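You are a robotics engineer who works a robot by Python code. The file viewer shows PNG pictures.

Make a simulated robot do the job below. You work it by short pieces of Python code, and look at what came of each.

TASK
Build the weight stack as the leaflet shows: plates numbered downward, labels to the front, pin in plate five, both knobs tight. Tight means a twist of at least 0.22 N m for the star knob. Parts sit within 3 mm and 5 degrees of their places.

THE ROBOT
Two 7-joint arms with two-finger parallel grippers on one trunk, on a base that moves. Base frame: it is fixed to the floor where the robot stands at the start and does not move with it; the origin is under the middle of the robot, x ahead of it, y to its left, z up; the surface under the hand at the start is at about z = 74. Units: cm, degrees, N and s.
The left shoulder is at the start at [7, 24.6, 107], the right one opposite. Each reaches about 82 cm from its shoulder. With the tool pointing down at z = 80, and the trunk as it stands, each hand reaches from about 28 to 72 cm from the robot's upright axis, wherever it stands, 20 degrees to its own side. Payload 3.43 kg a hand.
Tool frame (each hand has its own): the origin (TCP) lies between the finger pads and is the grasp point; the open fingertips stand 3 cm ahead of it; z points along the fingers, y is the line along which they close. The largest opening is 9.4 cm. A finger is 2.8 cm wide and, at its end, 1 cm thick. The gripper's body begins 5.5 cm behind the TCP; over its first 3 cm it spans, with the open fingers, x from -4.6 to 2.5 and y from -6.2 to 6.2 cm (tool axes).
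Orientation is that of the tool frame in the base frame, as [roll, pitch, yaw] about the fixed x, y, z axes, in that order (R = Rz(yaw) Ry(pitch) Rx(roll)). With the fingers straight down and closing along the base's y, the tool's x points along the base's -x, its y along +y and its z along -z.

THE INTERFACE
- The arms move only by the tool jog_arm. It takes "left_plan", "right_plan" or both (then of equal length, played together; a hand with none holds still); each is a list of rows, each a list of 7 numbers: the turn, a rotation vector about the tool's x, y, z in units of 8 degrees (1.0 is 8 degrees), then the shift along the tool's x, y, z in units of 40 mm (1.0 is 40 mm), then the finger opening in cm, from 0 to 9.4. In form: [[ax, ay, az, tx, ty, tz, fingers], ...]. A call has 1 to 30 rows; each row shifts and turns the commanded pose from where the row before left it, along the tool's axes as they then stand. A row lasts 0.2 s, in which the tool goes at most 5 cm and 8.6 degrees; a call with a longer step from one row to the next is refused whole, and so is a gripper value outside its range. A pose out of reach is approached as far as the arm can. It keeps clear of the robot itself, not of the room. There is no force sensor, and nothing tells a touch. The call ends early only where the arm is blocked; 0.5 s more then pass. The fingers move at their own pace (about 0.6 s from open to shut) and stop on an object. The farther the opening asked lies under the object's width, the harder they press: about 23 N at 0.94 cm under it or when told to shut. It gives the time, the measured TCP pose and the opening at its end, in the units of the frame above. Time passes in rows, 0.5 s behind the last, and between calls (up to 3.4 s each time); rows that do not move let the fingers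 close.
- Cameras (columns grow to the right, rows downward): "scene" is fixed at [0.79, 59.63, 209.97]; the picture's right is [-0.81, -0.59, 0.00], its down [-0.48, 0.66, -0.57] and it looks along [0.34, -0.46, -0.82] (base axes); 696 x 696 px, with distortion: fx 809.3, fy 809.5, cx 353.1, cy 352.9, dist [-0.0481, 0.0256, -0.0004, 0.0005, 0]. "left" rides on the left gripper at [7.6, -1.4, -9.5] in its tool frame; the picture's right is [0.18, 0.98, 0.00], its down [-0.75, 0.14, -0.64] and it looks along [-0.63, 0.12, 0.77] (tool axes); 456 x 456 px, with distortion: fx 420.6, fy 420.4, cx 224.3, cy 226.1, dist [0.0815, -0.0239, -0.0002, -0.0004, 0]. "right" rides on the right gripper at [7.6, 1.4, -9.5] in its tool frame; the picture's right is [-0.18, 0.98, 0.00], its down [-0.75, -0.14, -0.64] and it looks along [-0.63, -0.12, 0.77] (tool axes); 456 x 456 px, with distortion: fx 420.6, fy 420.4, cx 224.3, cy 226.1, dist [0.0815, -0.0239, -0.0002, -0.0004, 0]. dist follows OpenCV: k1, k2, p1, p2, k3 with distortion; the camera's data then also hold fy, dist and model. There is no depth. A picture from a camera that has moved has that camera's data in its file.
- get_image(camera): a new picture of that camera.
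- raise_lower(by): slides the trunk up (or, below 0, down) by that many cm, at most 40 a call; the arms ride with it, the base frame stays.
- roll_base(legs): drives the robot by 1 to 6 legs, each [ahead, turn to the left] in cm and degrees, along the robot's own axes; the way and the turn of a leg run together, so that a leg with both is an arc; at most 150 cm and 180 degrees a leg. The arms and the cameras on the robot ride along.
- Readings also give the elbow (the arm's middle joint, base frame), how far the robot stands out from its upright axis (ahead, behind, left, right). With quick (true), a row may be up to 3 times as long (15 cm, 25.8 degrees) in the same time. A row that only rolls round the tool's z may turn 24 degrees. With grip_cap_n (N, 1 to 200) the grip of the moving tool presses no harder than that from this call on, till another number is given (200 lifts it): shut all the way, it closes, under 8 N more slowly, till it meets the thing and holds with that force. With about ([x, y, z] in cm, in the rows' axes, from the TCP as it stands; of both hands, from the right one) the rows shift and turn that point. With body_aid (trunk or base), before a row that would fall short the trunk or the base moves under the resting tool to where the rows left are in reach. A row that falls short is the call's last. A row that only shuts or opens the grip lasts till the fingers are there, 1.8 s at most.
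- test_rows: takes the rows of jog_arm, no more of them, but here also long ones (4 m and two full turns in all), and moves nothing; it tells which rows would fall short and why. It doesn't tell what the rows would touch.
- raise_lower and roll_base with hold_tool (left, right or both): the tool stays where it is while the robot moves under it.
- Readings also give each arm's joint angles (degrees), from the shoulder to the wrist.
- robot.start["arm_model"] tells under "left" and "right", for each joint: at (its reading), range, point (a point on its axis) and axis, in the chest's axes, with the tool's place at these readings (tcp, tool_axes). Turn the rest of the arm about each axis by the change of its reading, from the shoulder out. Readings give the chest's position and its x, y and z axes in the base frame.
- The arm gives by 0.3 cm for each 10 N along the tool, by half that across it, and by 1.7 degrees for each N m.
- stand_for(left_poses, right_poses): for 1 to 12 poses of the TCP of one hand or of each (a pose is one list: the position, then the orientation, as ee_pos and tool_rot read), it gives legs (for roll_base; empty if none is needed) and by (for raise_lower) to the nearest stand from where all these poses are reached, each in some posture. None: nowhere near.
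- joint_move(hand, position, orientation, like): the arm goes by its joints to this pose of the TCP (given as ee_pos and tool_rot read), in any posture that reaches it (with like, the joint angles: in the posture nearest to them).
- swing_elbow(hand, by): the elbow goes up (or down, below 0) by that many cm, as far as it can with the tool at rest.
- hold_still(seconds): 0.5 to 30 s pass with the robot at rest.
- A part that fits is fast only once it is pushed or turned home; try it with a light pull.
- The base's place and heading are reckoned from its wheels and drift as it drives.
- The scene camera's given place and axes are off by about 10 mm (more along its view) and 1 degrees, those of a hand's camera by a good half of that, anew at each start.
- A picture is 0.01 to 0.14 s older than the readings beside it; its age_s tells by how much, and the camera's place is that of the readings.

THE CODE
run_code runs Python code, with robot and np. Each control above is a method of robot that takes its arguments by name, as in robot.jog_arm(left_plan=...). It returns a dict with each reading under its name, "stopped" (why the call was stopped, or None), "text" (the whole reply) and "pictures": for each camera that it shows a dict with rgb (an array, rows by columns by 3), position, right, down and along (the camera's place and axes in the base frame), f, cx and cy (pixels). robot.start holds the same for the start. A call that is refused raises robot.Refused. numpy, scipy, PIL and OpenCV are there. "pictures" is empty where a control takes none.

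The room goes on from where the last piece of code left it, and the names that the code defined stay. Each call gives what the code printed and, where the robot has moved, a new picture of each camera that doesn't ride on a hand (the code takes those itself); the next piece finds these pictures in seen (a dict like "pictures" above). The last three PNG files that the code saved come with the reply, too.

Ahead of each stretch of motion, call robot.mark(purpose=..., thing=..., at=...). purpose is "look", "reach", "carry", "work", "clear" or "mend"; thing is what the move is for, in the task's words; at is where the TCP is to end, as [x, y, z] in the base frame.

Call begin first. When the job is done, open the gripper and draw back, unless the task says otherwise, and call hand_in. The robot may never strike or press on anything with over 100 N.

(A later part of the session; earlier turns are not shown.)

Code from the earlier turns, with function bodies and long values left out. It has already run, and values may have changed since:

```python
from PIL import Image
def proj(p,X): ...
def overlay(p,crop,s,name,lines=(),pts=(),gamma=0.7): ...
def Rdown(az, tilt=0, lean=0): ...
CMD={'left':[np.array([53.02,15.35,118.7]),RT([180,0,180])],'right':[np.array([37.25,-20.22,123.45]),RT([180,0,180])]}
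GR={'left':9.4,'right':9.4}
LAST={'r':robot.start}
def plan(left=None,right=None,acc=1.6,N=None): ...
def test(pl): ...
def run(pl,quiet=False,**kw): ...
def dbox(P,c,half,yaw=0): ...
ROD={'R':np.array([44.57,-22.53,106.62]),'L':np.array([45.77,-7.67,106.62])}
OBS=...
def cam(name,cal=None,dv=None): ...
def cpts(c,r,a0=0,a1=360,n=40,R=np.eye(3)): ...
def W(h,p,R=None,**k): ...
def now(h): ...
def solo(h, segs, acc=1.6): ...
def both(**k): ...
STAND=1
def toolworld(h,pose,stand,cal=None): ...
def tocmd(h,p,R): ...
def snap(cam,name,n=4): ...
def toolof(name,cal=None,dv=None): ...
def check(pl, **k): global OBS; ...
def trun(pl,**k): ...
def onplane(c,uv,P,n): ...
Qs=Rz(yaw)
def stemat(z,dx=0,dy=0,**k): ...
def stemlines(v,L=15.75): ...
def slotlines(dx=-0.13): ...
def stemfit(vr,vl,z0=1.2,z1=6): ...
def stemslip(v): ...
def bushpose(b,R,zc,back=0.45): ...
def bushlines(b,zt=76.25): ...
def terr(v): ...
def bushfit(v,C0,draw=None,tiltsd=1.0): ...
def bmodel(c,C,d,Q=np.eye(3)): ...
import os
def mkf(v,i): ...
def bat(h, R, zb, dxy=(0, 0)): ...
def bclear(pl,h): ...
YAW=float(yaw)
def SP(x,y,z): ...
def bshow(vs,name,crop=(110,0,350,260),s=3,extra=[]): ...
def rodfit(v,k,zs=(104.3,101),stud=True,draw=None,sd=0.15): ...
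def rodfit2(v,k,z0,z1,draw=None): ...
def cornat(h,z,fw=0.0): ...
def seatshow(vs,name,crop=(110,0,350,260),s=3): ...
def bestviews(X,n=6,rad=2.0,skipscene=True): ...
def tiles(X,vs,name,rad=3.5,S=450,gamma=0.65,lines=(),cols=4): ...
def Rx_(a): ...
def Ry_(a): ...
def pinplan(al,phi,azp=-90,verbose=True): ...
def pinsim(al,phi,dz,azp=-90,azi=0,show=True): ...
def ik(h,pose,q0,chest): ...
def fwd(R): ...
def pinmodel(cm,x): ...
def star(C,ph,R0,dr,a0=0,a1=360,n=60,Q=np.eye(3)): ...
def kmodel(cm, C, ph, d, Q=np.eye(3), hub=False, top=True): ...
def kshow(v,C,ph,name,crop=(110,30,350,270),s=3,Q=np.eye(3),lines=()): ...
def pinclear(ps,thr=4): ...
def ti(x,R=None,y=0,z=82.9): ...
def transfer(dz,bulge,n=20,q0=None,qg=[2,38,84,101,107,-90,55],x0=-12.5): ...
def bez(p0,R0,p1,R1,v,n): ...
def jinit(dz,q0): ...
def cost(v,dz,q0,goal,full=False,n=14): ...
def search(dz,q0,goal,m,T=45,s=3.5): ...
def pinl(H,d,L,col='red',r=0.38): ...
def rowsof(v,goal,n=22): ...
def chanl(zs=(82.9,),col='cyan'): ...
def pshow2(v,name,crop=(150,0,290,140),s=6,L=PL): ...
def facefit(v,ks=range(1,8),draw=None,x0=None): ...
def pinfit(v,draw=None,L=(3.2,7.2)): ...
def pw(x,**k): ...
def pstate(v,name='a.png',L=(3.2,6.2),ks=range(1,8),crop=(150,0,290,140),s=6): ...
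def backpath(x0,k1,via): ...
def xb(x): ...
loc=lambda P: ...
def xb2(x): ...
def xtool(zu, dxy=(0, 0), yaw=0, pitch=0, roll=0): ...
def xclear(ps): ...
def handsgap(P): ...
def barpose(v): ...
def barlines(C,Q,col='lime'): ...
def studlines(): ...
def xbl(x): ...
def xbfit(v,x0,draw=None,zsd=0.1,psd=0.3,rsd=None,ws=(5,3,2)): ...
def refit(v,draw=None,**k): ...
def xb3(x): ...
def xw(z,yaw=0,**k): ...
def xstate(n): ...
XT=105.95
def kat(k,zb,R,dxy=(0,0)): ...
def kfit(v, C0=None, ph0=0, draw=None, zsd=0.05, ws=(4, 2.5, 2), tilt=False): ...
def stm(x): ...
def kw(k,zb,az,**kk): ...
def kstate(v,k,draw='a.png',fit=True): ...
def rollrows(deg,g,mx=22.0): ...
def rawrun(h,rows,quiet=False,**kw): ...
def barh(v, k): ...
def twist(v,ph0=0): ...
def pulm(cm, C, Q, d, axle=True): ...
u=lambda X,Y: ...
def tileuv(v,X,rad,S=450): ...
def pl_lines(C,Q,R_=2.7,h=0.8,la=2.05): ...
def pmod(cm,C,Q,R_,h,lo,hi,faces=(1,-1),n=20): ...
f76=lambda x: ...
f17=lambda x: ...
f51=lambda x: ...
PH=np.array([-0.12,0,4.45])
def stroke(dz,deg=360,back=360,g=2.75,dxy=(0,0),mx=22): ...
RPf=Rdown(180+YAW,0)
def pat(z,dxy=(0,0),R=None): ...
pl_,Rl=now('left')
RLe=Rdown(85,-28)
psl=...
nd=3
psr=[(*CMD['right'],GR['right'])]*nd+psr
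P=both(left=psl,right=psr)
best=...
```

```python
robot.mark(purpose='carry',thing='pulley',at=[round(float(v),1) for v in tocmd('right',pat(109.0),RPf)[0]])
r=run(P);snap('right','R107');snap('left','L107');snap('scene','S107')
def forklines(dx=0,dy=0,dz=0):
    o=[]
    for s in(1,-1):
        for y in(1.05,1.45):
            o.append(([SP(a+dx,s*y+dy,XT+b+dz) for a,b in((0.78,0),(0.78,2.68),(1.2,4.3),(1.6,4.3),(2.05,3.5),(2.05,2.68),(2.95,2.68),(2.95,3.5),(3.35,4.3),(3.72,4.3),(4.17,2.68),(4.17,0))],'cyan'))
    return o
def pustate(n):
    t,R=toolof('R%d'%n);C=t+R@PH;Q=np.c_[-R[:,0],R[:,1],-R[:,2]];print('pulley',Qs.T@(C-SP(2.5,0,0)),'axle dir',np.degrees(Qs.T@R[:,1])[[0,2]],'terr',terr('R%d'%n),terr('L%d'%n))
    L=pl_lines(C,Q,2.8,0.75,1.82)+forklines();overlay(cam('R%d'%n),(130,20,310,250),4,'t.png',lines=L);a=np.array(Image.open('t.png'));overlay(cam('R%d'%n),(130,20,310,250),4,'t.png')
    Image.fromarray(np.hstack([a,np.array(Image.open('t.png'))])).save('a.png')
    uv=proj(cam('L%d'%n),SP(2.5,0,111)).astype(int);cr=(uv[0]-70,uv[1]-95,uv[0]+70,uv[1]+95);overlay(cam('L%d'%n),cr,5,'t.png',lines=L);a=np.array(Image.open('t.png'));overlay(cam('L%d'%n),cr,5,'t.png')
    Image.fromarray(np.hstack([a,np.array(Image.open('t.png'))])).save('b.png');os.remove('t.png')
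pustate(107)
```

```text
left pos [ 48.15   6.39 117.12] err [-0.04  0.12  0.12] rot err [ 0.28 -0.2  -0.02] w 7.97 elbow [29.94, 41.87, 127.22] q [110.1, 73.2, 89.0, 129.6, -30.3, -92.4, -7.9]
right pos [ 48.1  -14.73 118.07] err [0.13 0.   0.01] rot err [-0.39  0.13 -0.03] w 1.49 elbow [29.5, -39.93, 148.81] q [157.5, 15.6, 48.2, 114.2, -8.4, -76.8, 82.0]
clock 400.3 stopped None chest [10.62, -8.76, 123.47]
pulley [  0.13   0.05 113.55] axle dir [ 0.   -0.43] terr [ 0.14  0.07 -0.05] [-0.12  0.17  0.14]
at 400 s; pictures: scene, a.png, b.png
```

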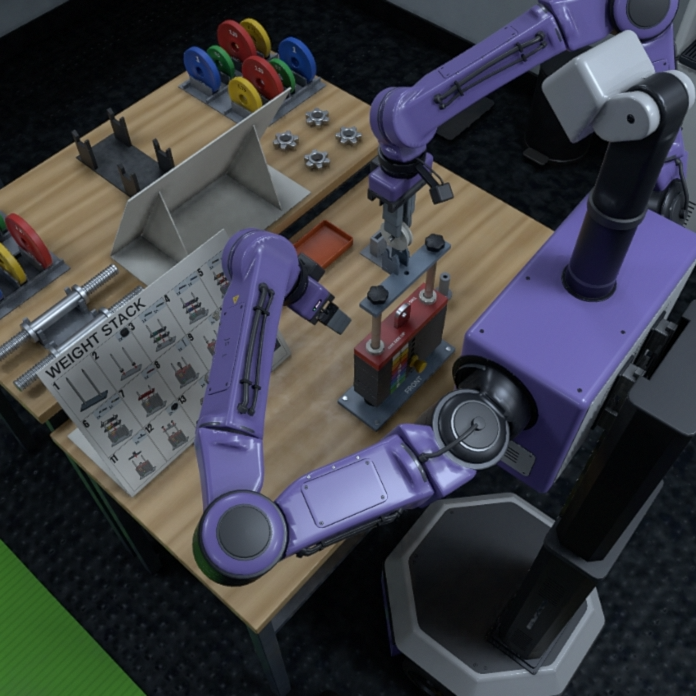

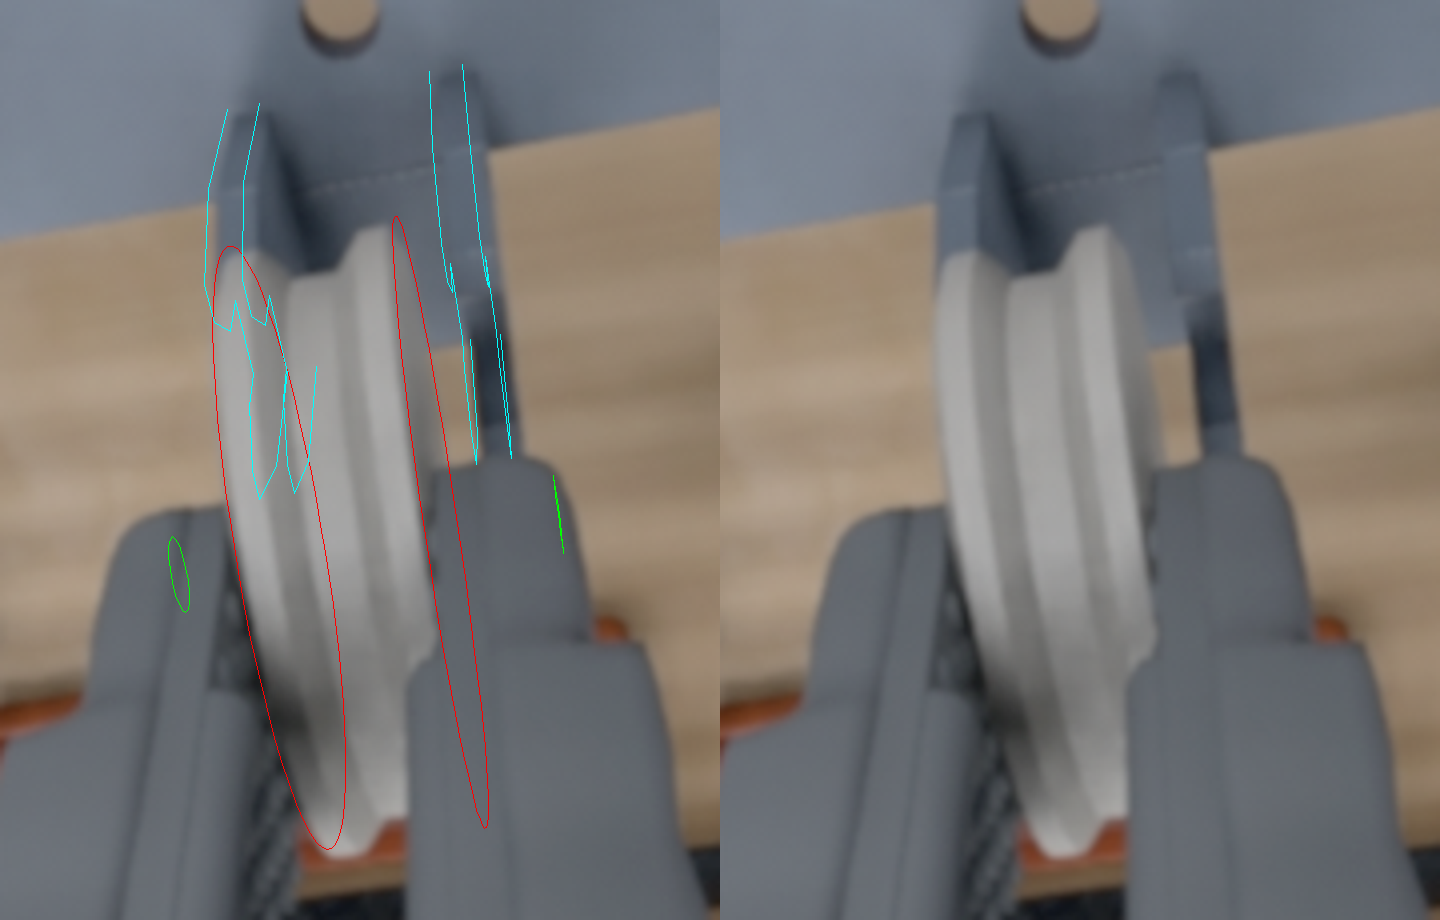

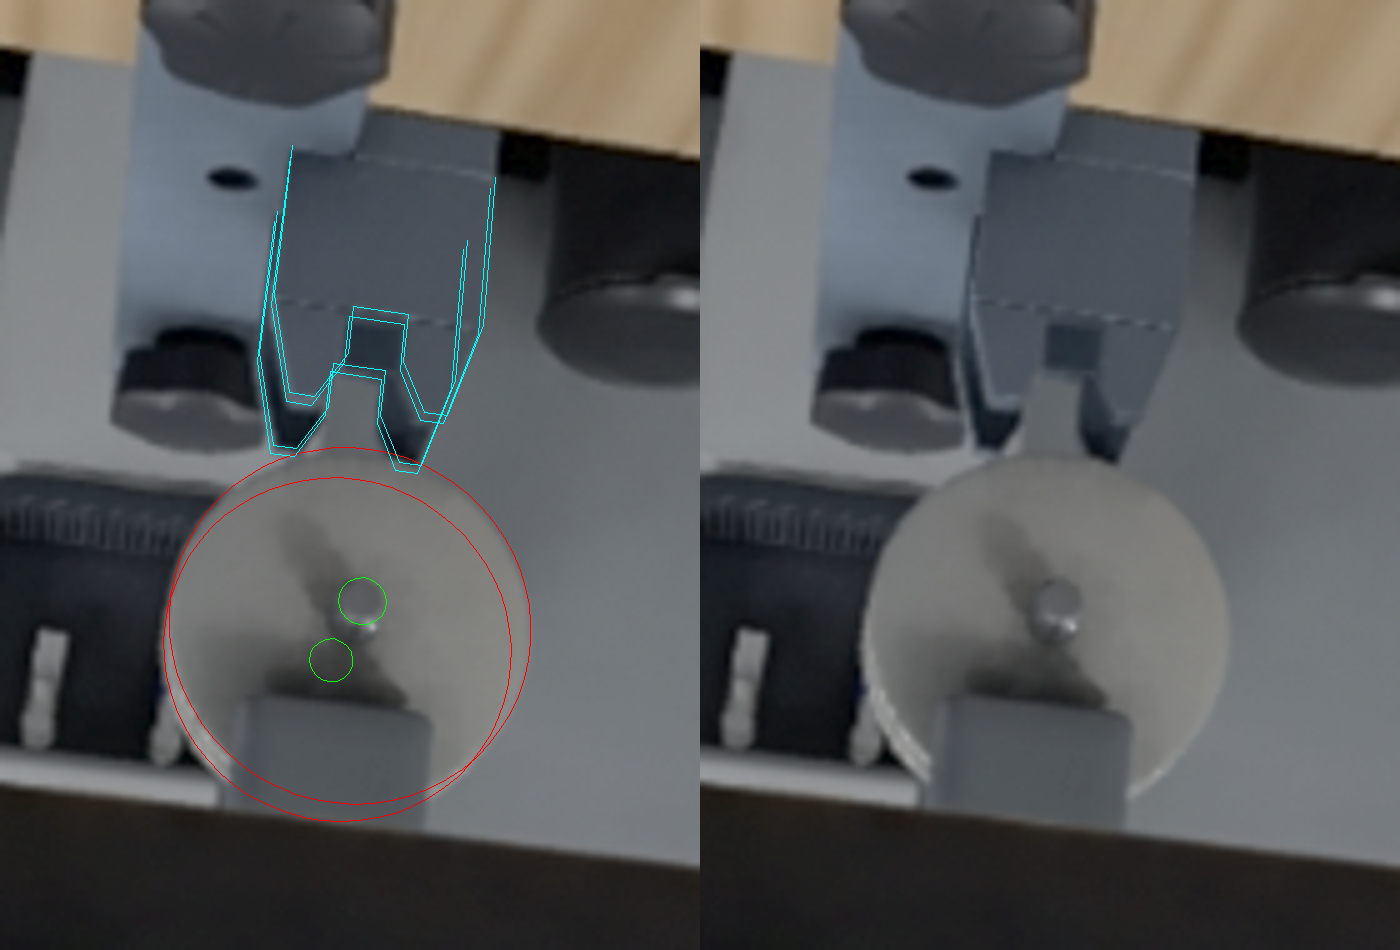

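```python
PD=np.array([-0.13,0.06])
P=plan(right=[W('right',pat(112.9,PD),RPf,v=0.6,b=0.2),W('right',pat(109.75,PD),RPf,v=0.7)],acc=0.6);r=trun(P);snap('right','R108');snap('left','L108');pustate(108)
```

```text
right pos [ 47.81 -14.72 114.37] err [-0.04 -0.06  0.16] rot err [-0.12 -0.29 -0.03] w 1.49 elbow [30.74, -39.43, 148.26] q [154.7, 14.8, 47.0, 117.8, -14.6, -69.2, 82.1]
clock 402.2 stopped None chest [10.63, -8.77, 123.49]
pulley [ -0.14  -0.01 109.81] axle dir [ 0.03 -0.14] terr [-0.04 -0.05  0.06] [-0.11  0.15  0.15]
at 402 s; pictures: scene, a.png, b.png
```

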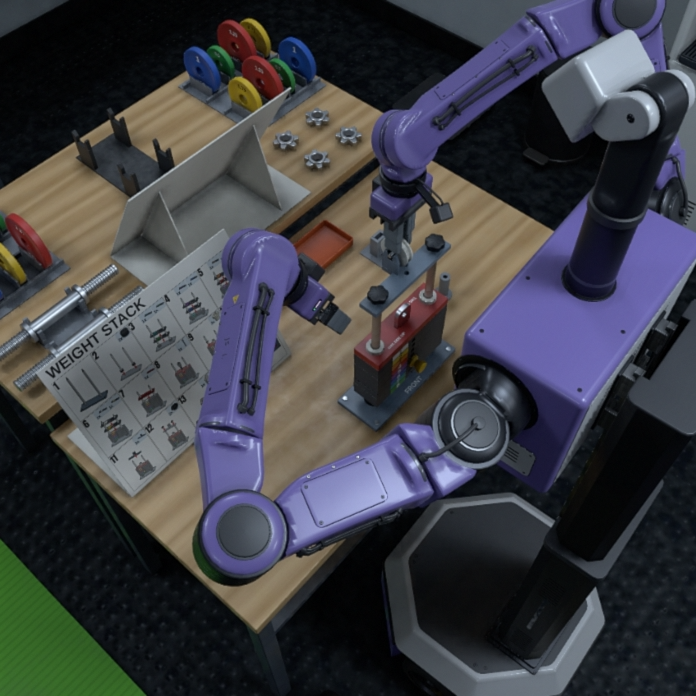

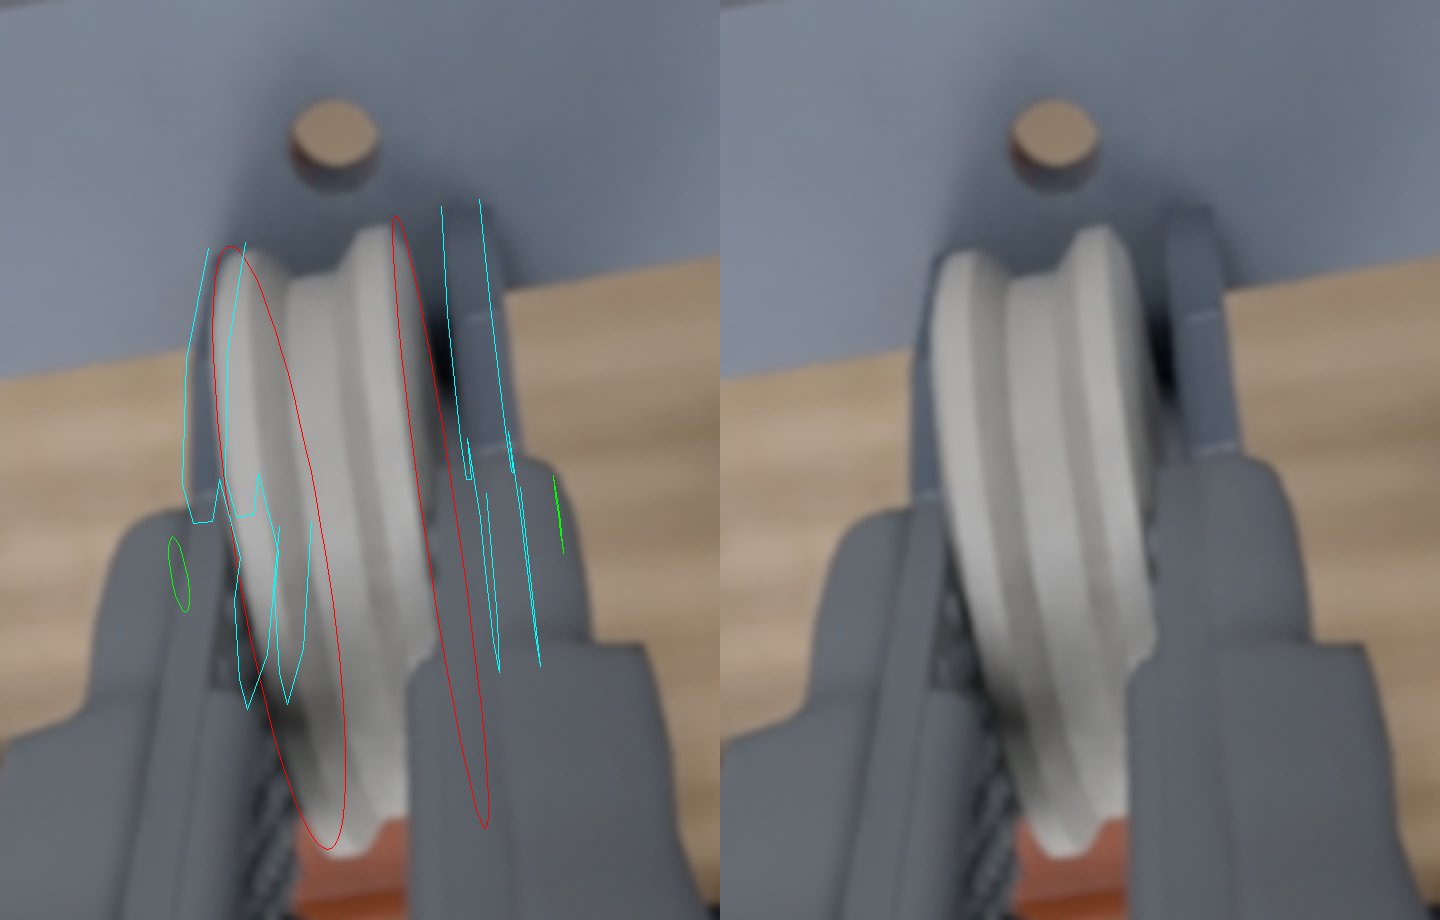

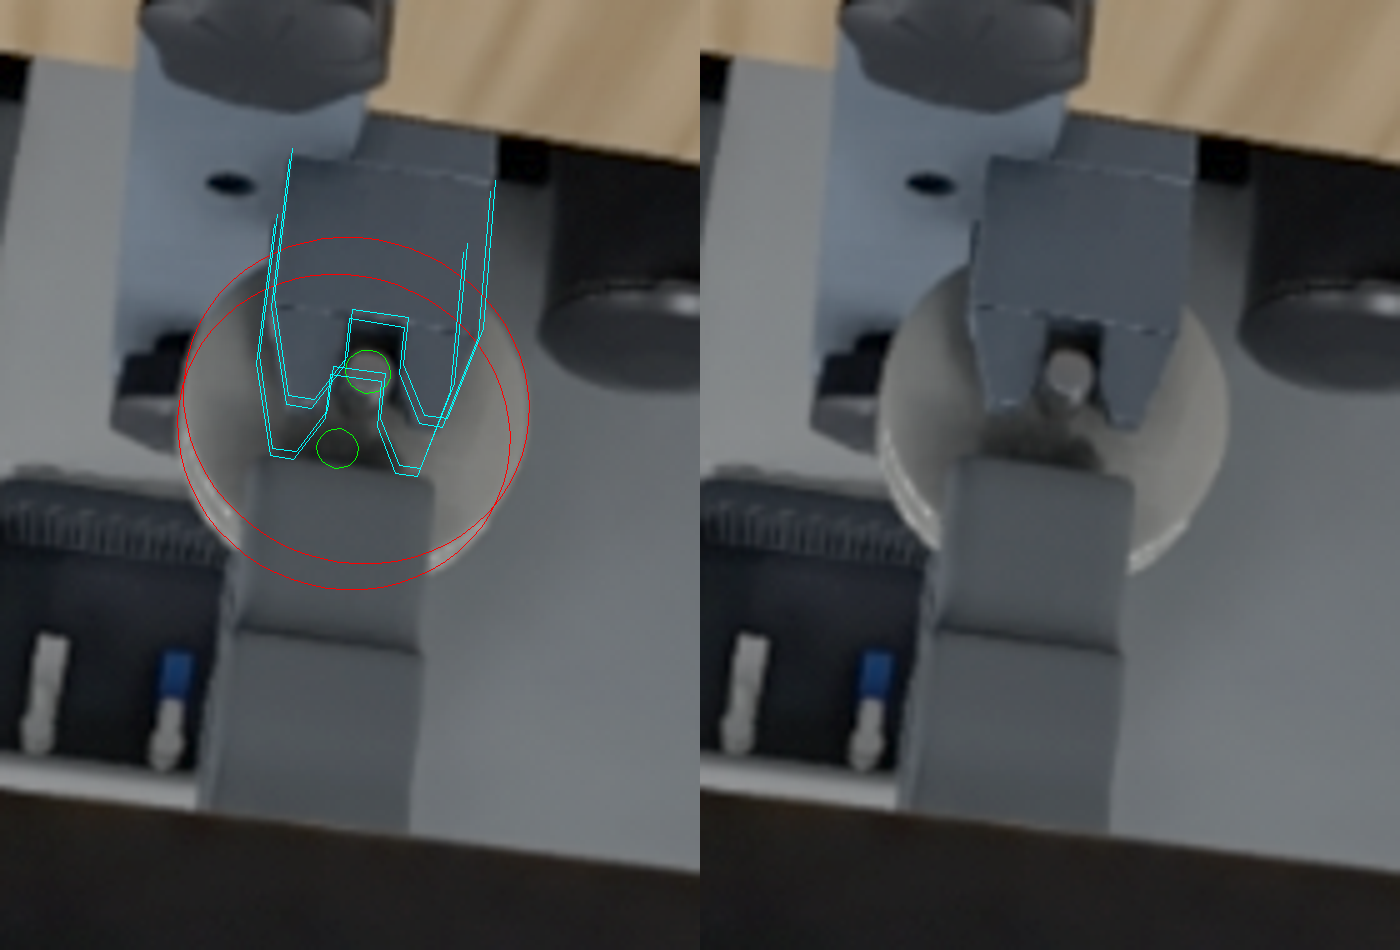

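```python
PD=np.array([-0.08,0.11])
P=plan(right=[W('right',pat(108.62,PD),RPf,v=0.3)],acc=0.6);r=trun(P);snap('right','R109');snap('left','L109');pustate(109)
```

```text
right pos [ 47.89 -14.79 113.57] err [-0.01 -0.17  0.49] rot err [ 0.26 -0.52 -0.03] w 1.49 elbow [31.09, -39.25, 148.02] q [154.0, 14.2, 46.6, 117.9, -15.6, -67.5, 81.8]
clock 403.5 stopped None chest [10.51, -9.0, 123.37]
pulley [ -0.12  -0.02 109.07] axle dir [0.03 0.22] terr [-0.09 -0.14  0.45] [-0.21  0.07  0.12]
at 404 s; pictures: scene, a.png, b.png
```

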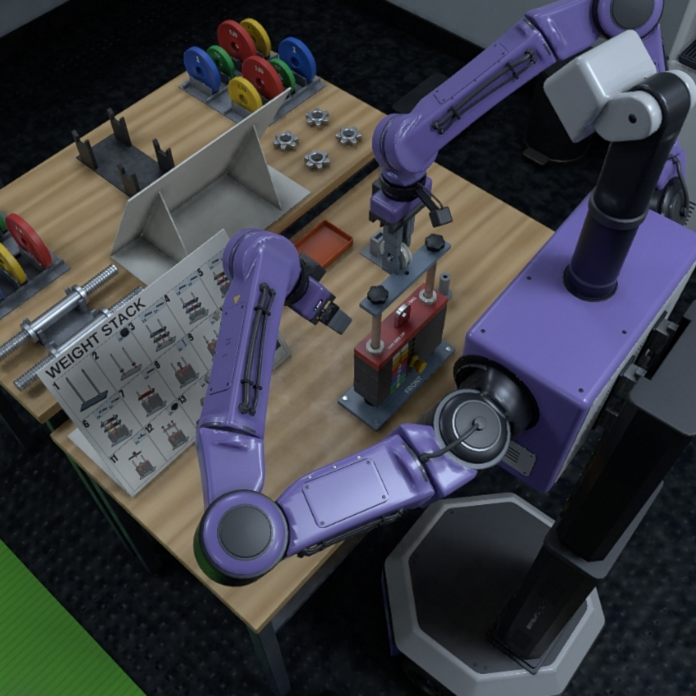

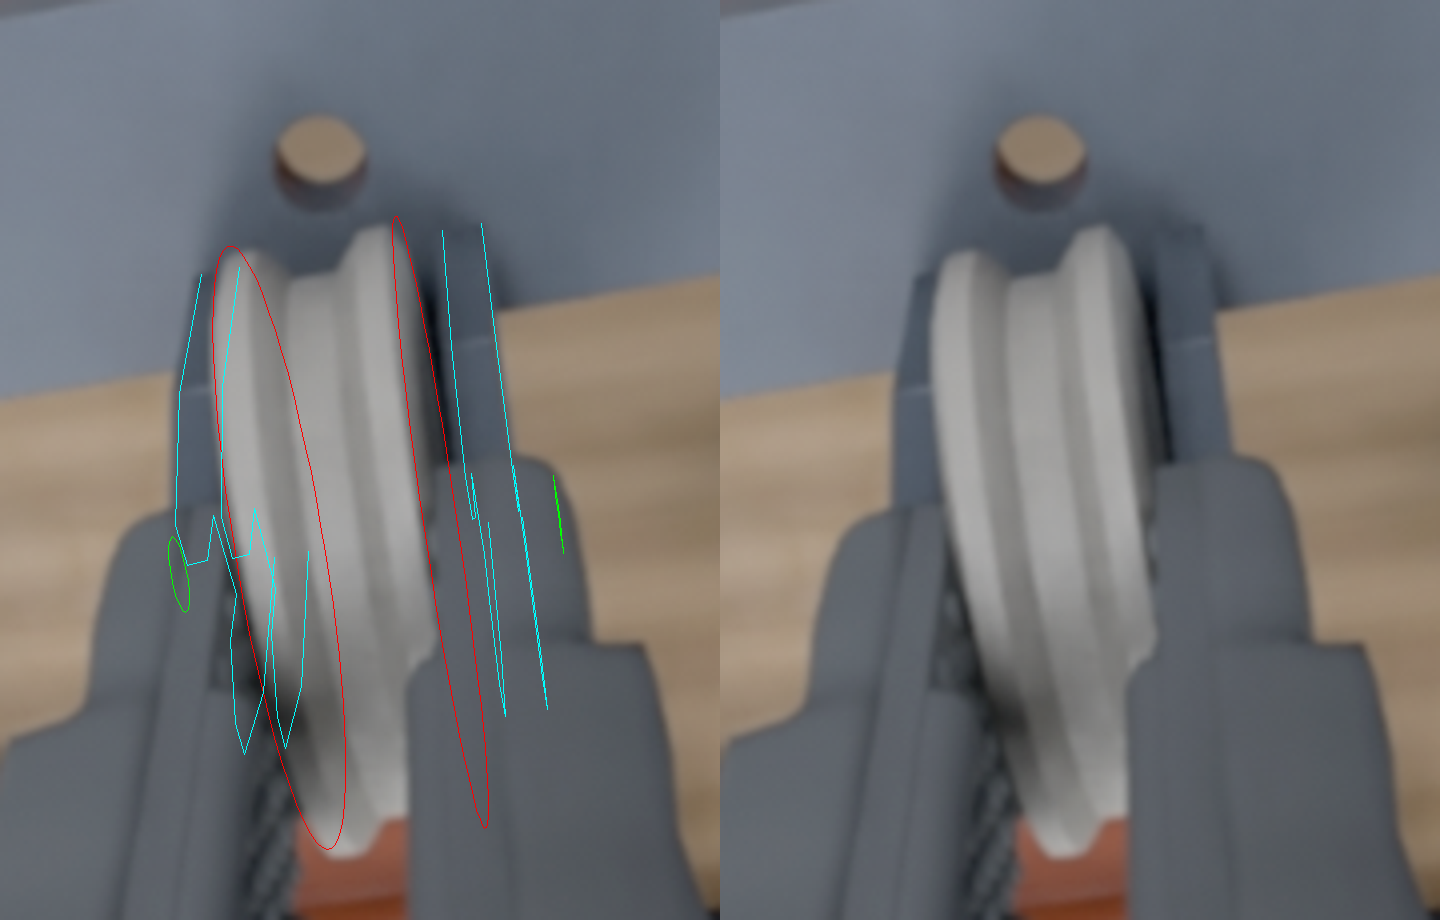

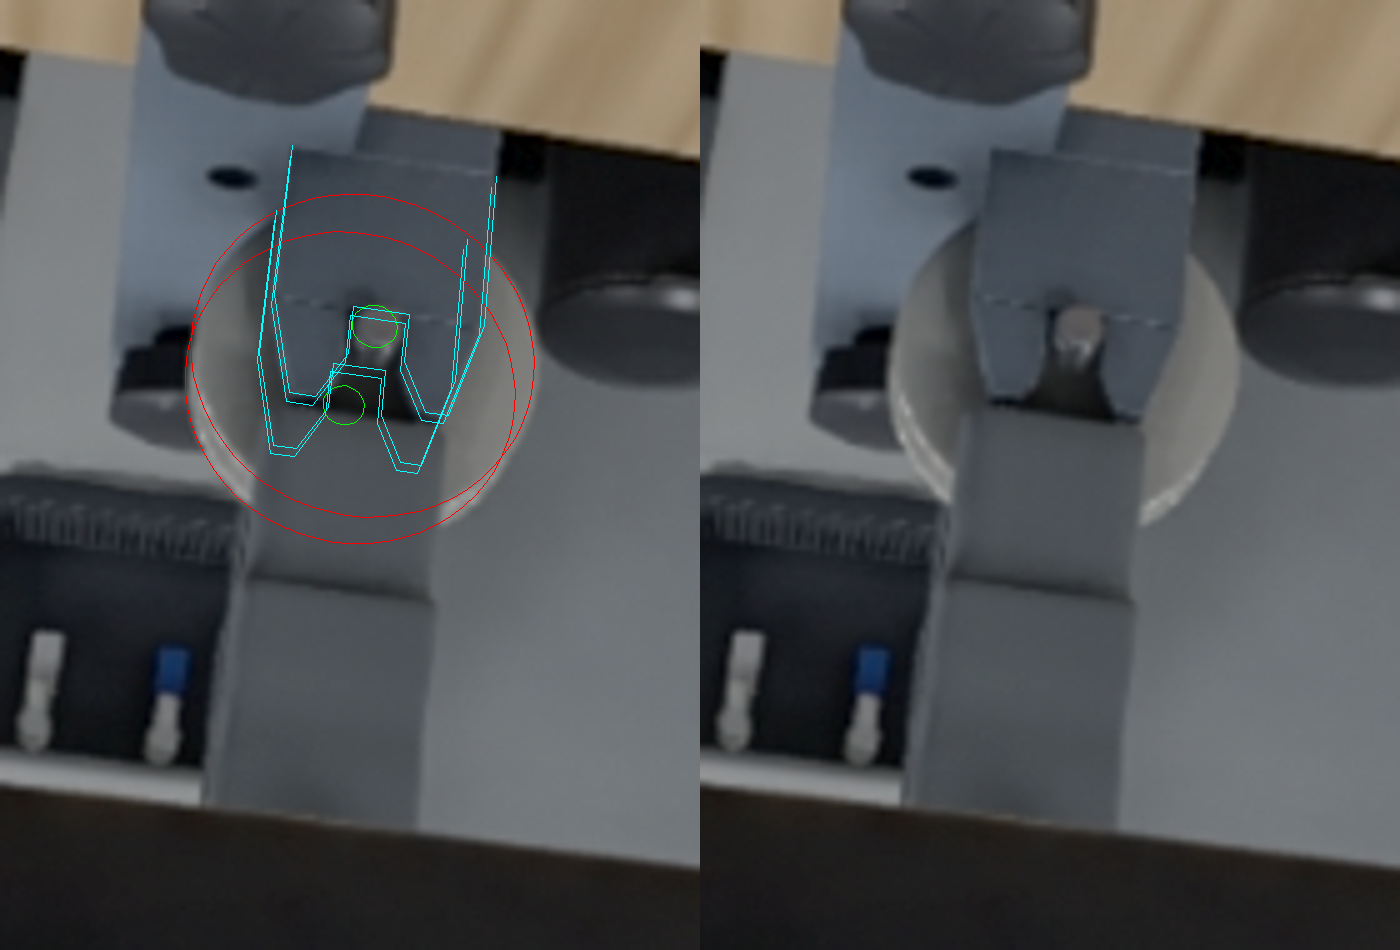

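```python
pr,Rr=now('right');pe=pr+Qs@[0,-0.1,0.42];end=np.array([46,-36,124]);Re=Rdown(215,-10)
ps=solo('right',[[W('right',pe,Rr,v=0.5)],(1.6,2.4,3.4),[W('right',pe+[0,0,5],Rr,g=4.5,v=2.0,b=2.5),W('right',end,Re,g=8)]],acc=1.2);P={'right':ps};check(P,thr=3)
robot.mark(purpose='clear',thing='pulley',at=[round(float(v),1) for v in ps[-1][0]])
r=trun(P);snap('right','R110');snap('left','L110');snap('scene','S110')
uv=proj(cam('L110'),SP(1.5,0,107)).astype(int);im=Image.fromarray((255*(cam('L110')['rgb']/255.)**0.7).astype(np.uint8)).crop((60,0,400,300)).resize((1360,1200),Image.BICUBIC).rotate(180);im.save('a.png')
overlay(cam('S110'),(325,215,475,440),6,'b.png',gamma=0.7)
overlay(cam('L110'),(uv[0]-60,uv[1]-40,uv[0]+70,uv[1]+80),7,'c.png',lines=pl_lines(SP(2.5,0,XT+3.03),Qs,2.8,0.75,1.82))
```

```text
right 15 rows; near: {('finger', 'fork'): (0.03, 0)}
  q end [ 169.82   69.15   42.26  126.82  -20.83 -110.39   48.2 ] elbow [ 20.24 -60.29 134.96] max ik err 0.01
right pos [ 46.47 -35.86 124.14] err [-0.02 -0.12  0.13] rot err [0.02 0.14 0.3 ] w 7.9 elbow [21.92, -61.18, 132.26] q [153.7, 73.7, 60.2, 126.9, -20.3, -118.4, 55.2]
clock 407.4 stopped None chest [10.69, -8.86, 123.49]
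at 407 s; pictures: scene, a.png, b.png, c.png
```

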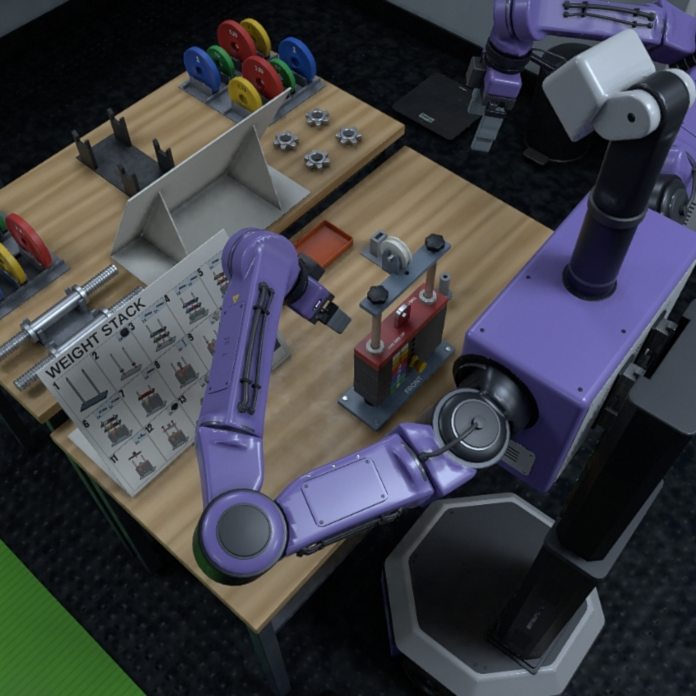

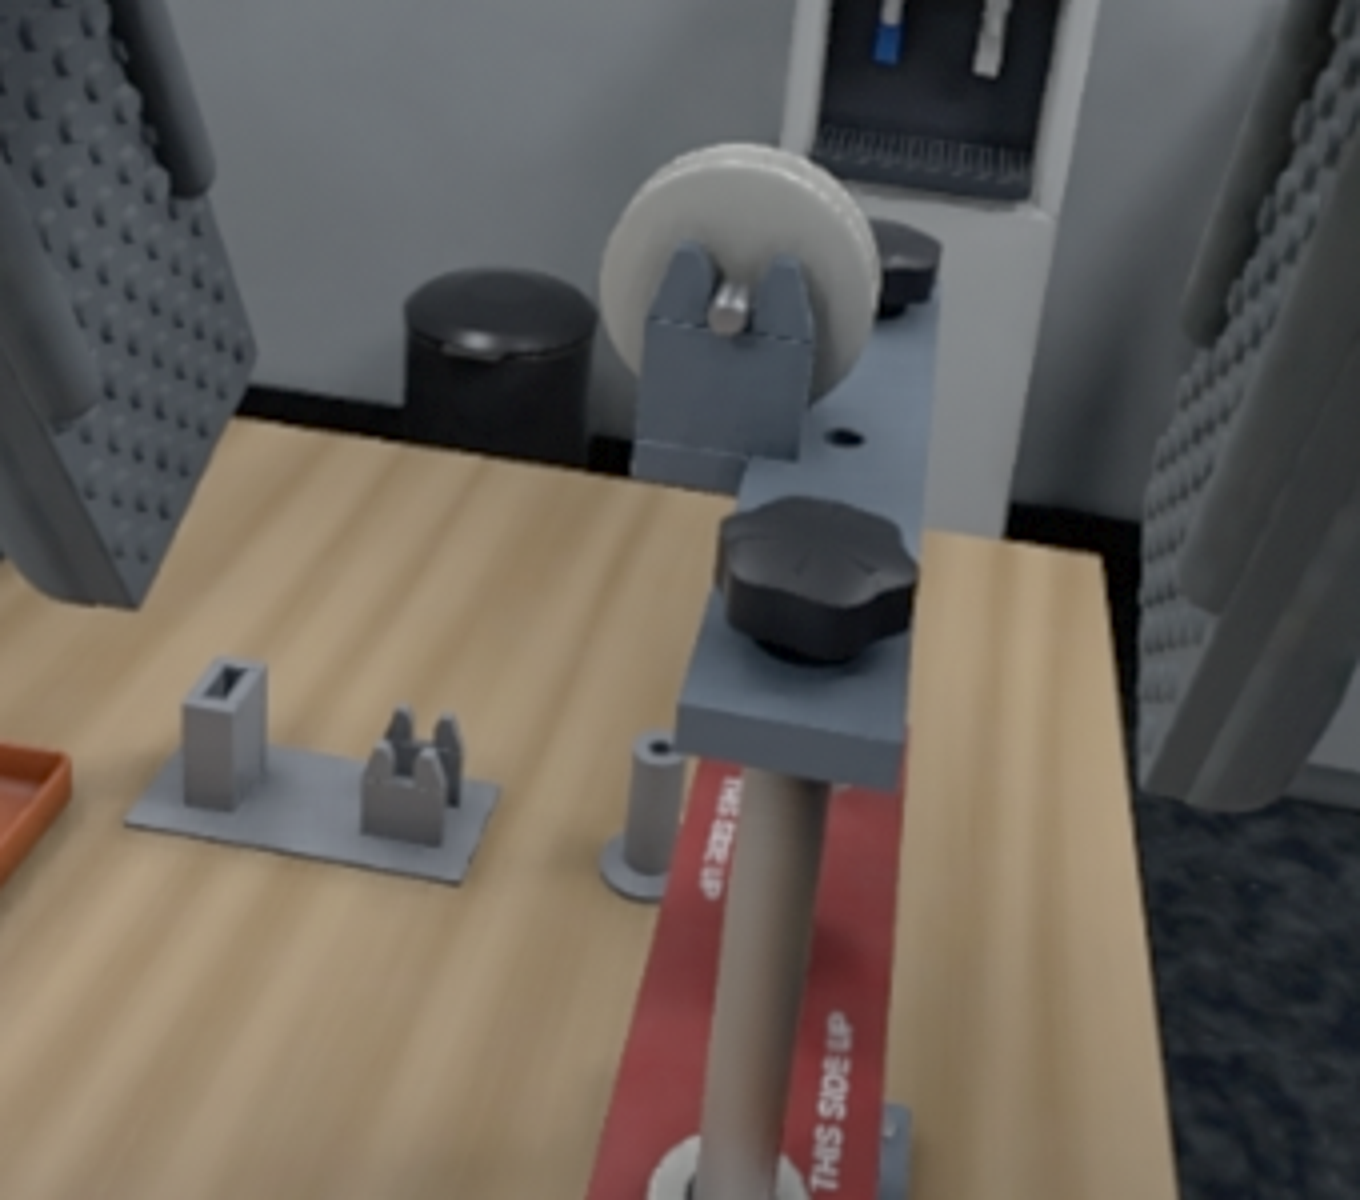

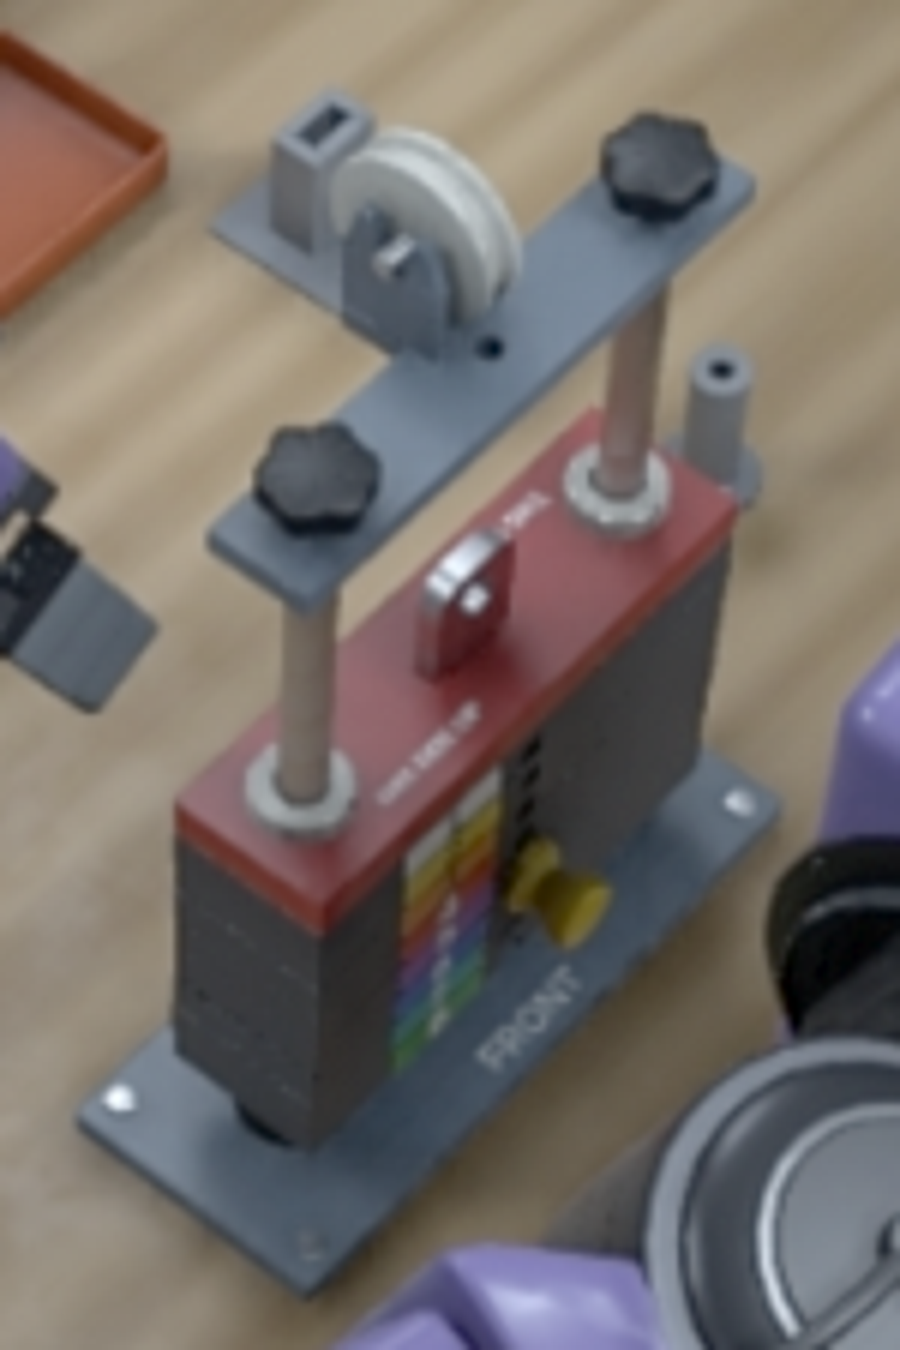

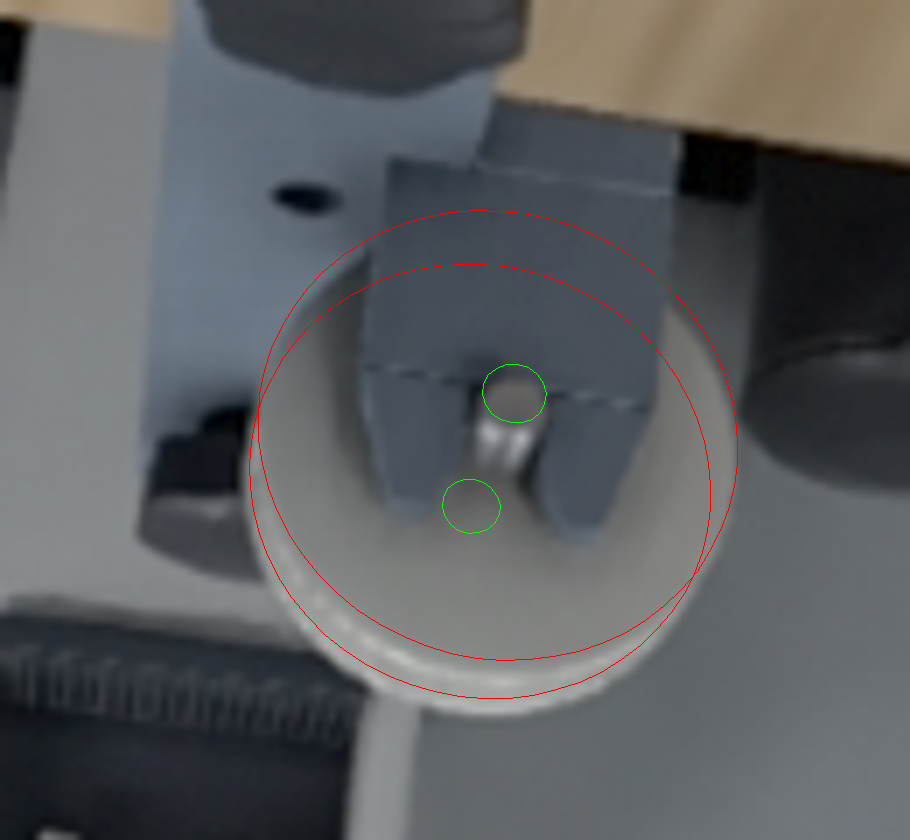

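```python
a=robot.start['pictures']['scene']['rgb'];b=cam('S110')['rgb']
Image.fromarray(np.hstack([a,b])).resize((2088,1044),Image.BICUBIC).save('a.png')
im=Image.fromarray((255*(cam('L89')['rgb']/255.)**0.6).astype(np.uint8));im2=Image.fromarray((255*(cam('R67')['rgb']/255.)**0.6).astype(np.uint8)).crop((55,70,135,170)).resize((640,800),Image.BICUBIC);im2.save('b.png')
print(LAST['r']['left_width'],LAST['r']['right_width'],LAST['r']['left_ee_pos'],LAST['r']['right_ee_pos'])
```

```text
7.97 7.9 [48.1, 6.38, 117.18] [46.47, -35.86, 124.14]
at 407 s; pictures: b.png
```

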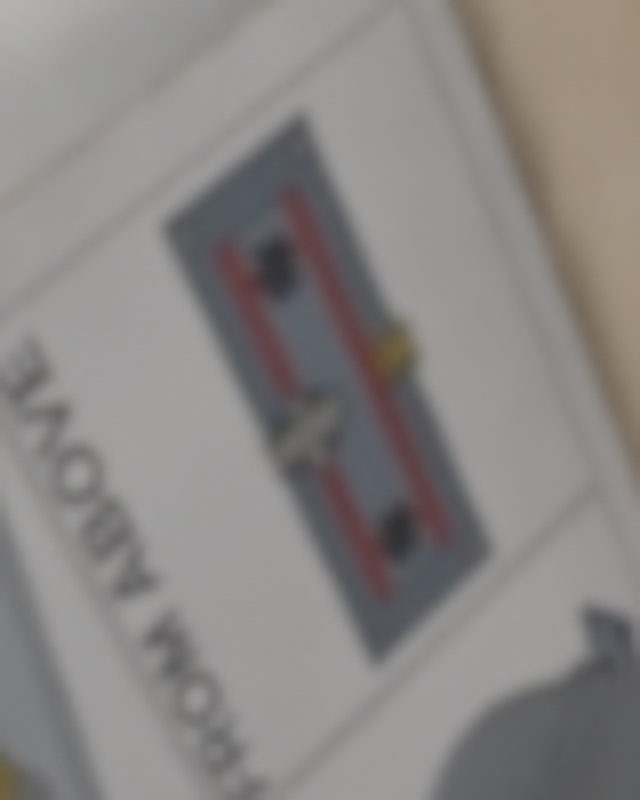

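```python
Image.fromarray(np.hstack([a,b])).save('c.png')
```

```text
at 407 s; pictures: c.png
```

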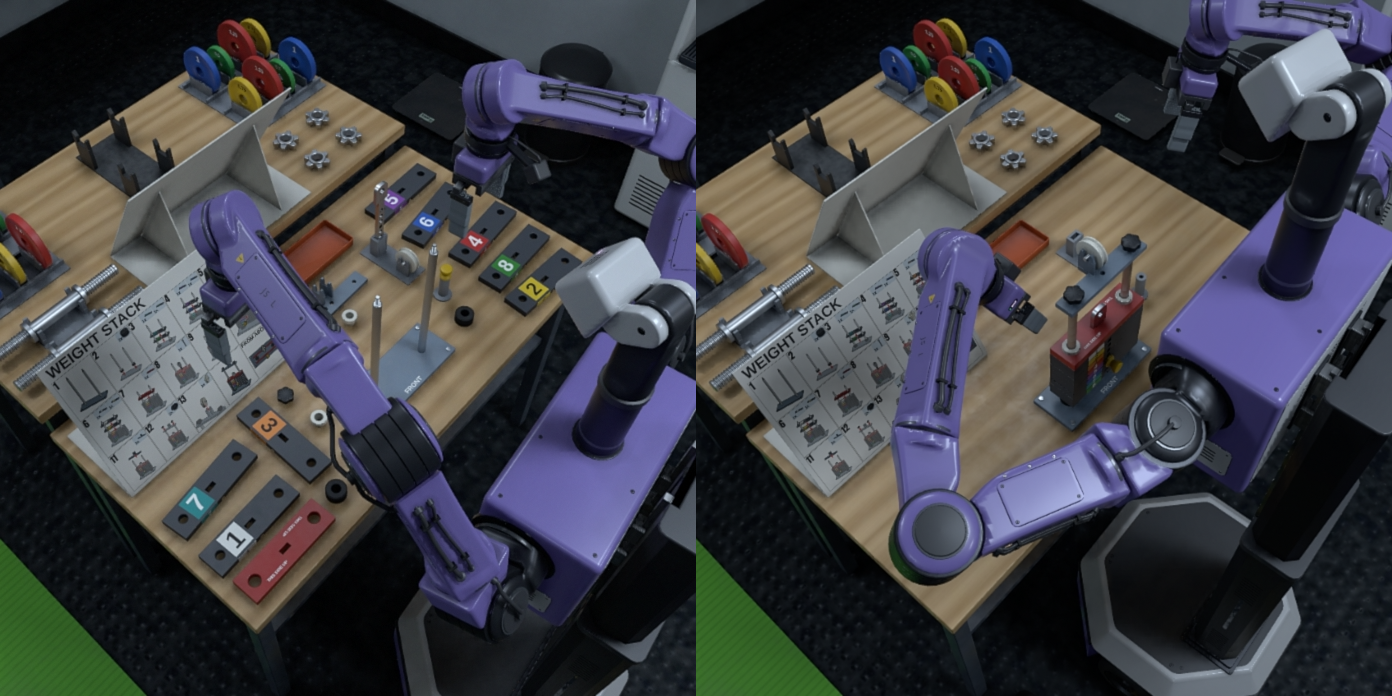

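Request:
hand_in()

```text
Handed in.
```

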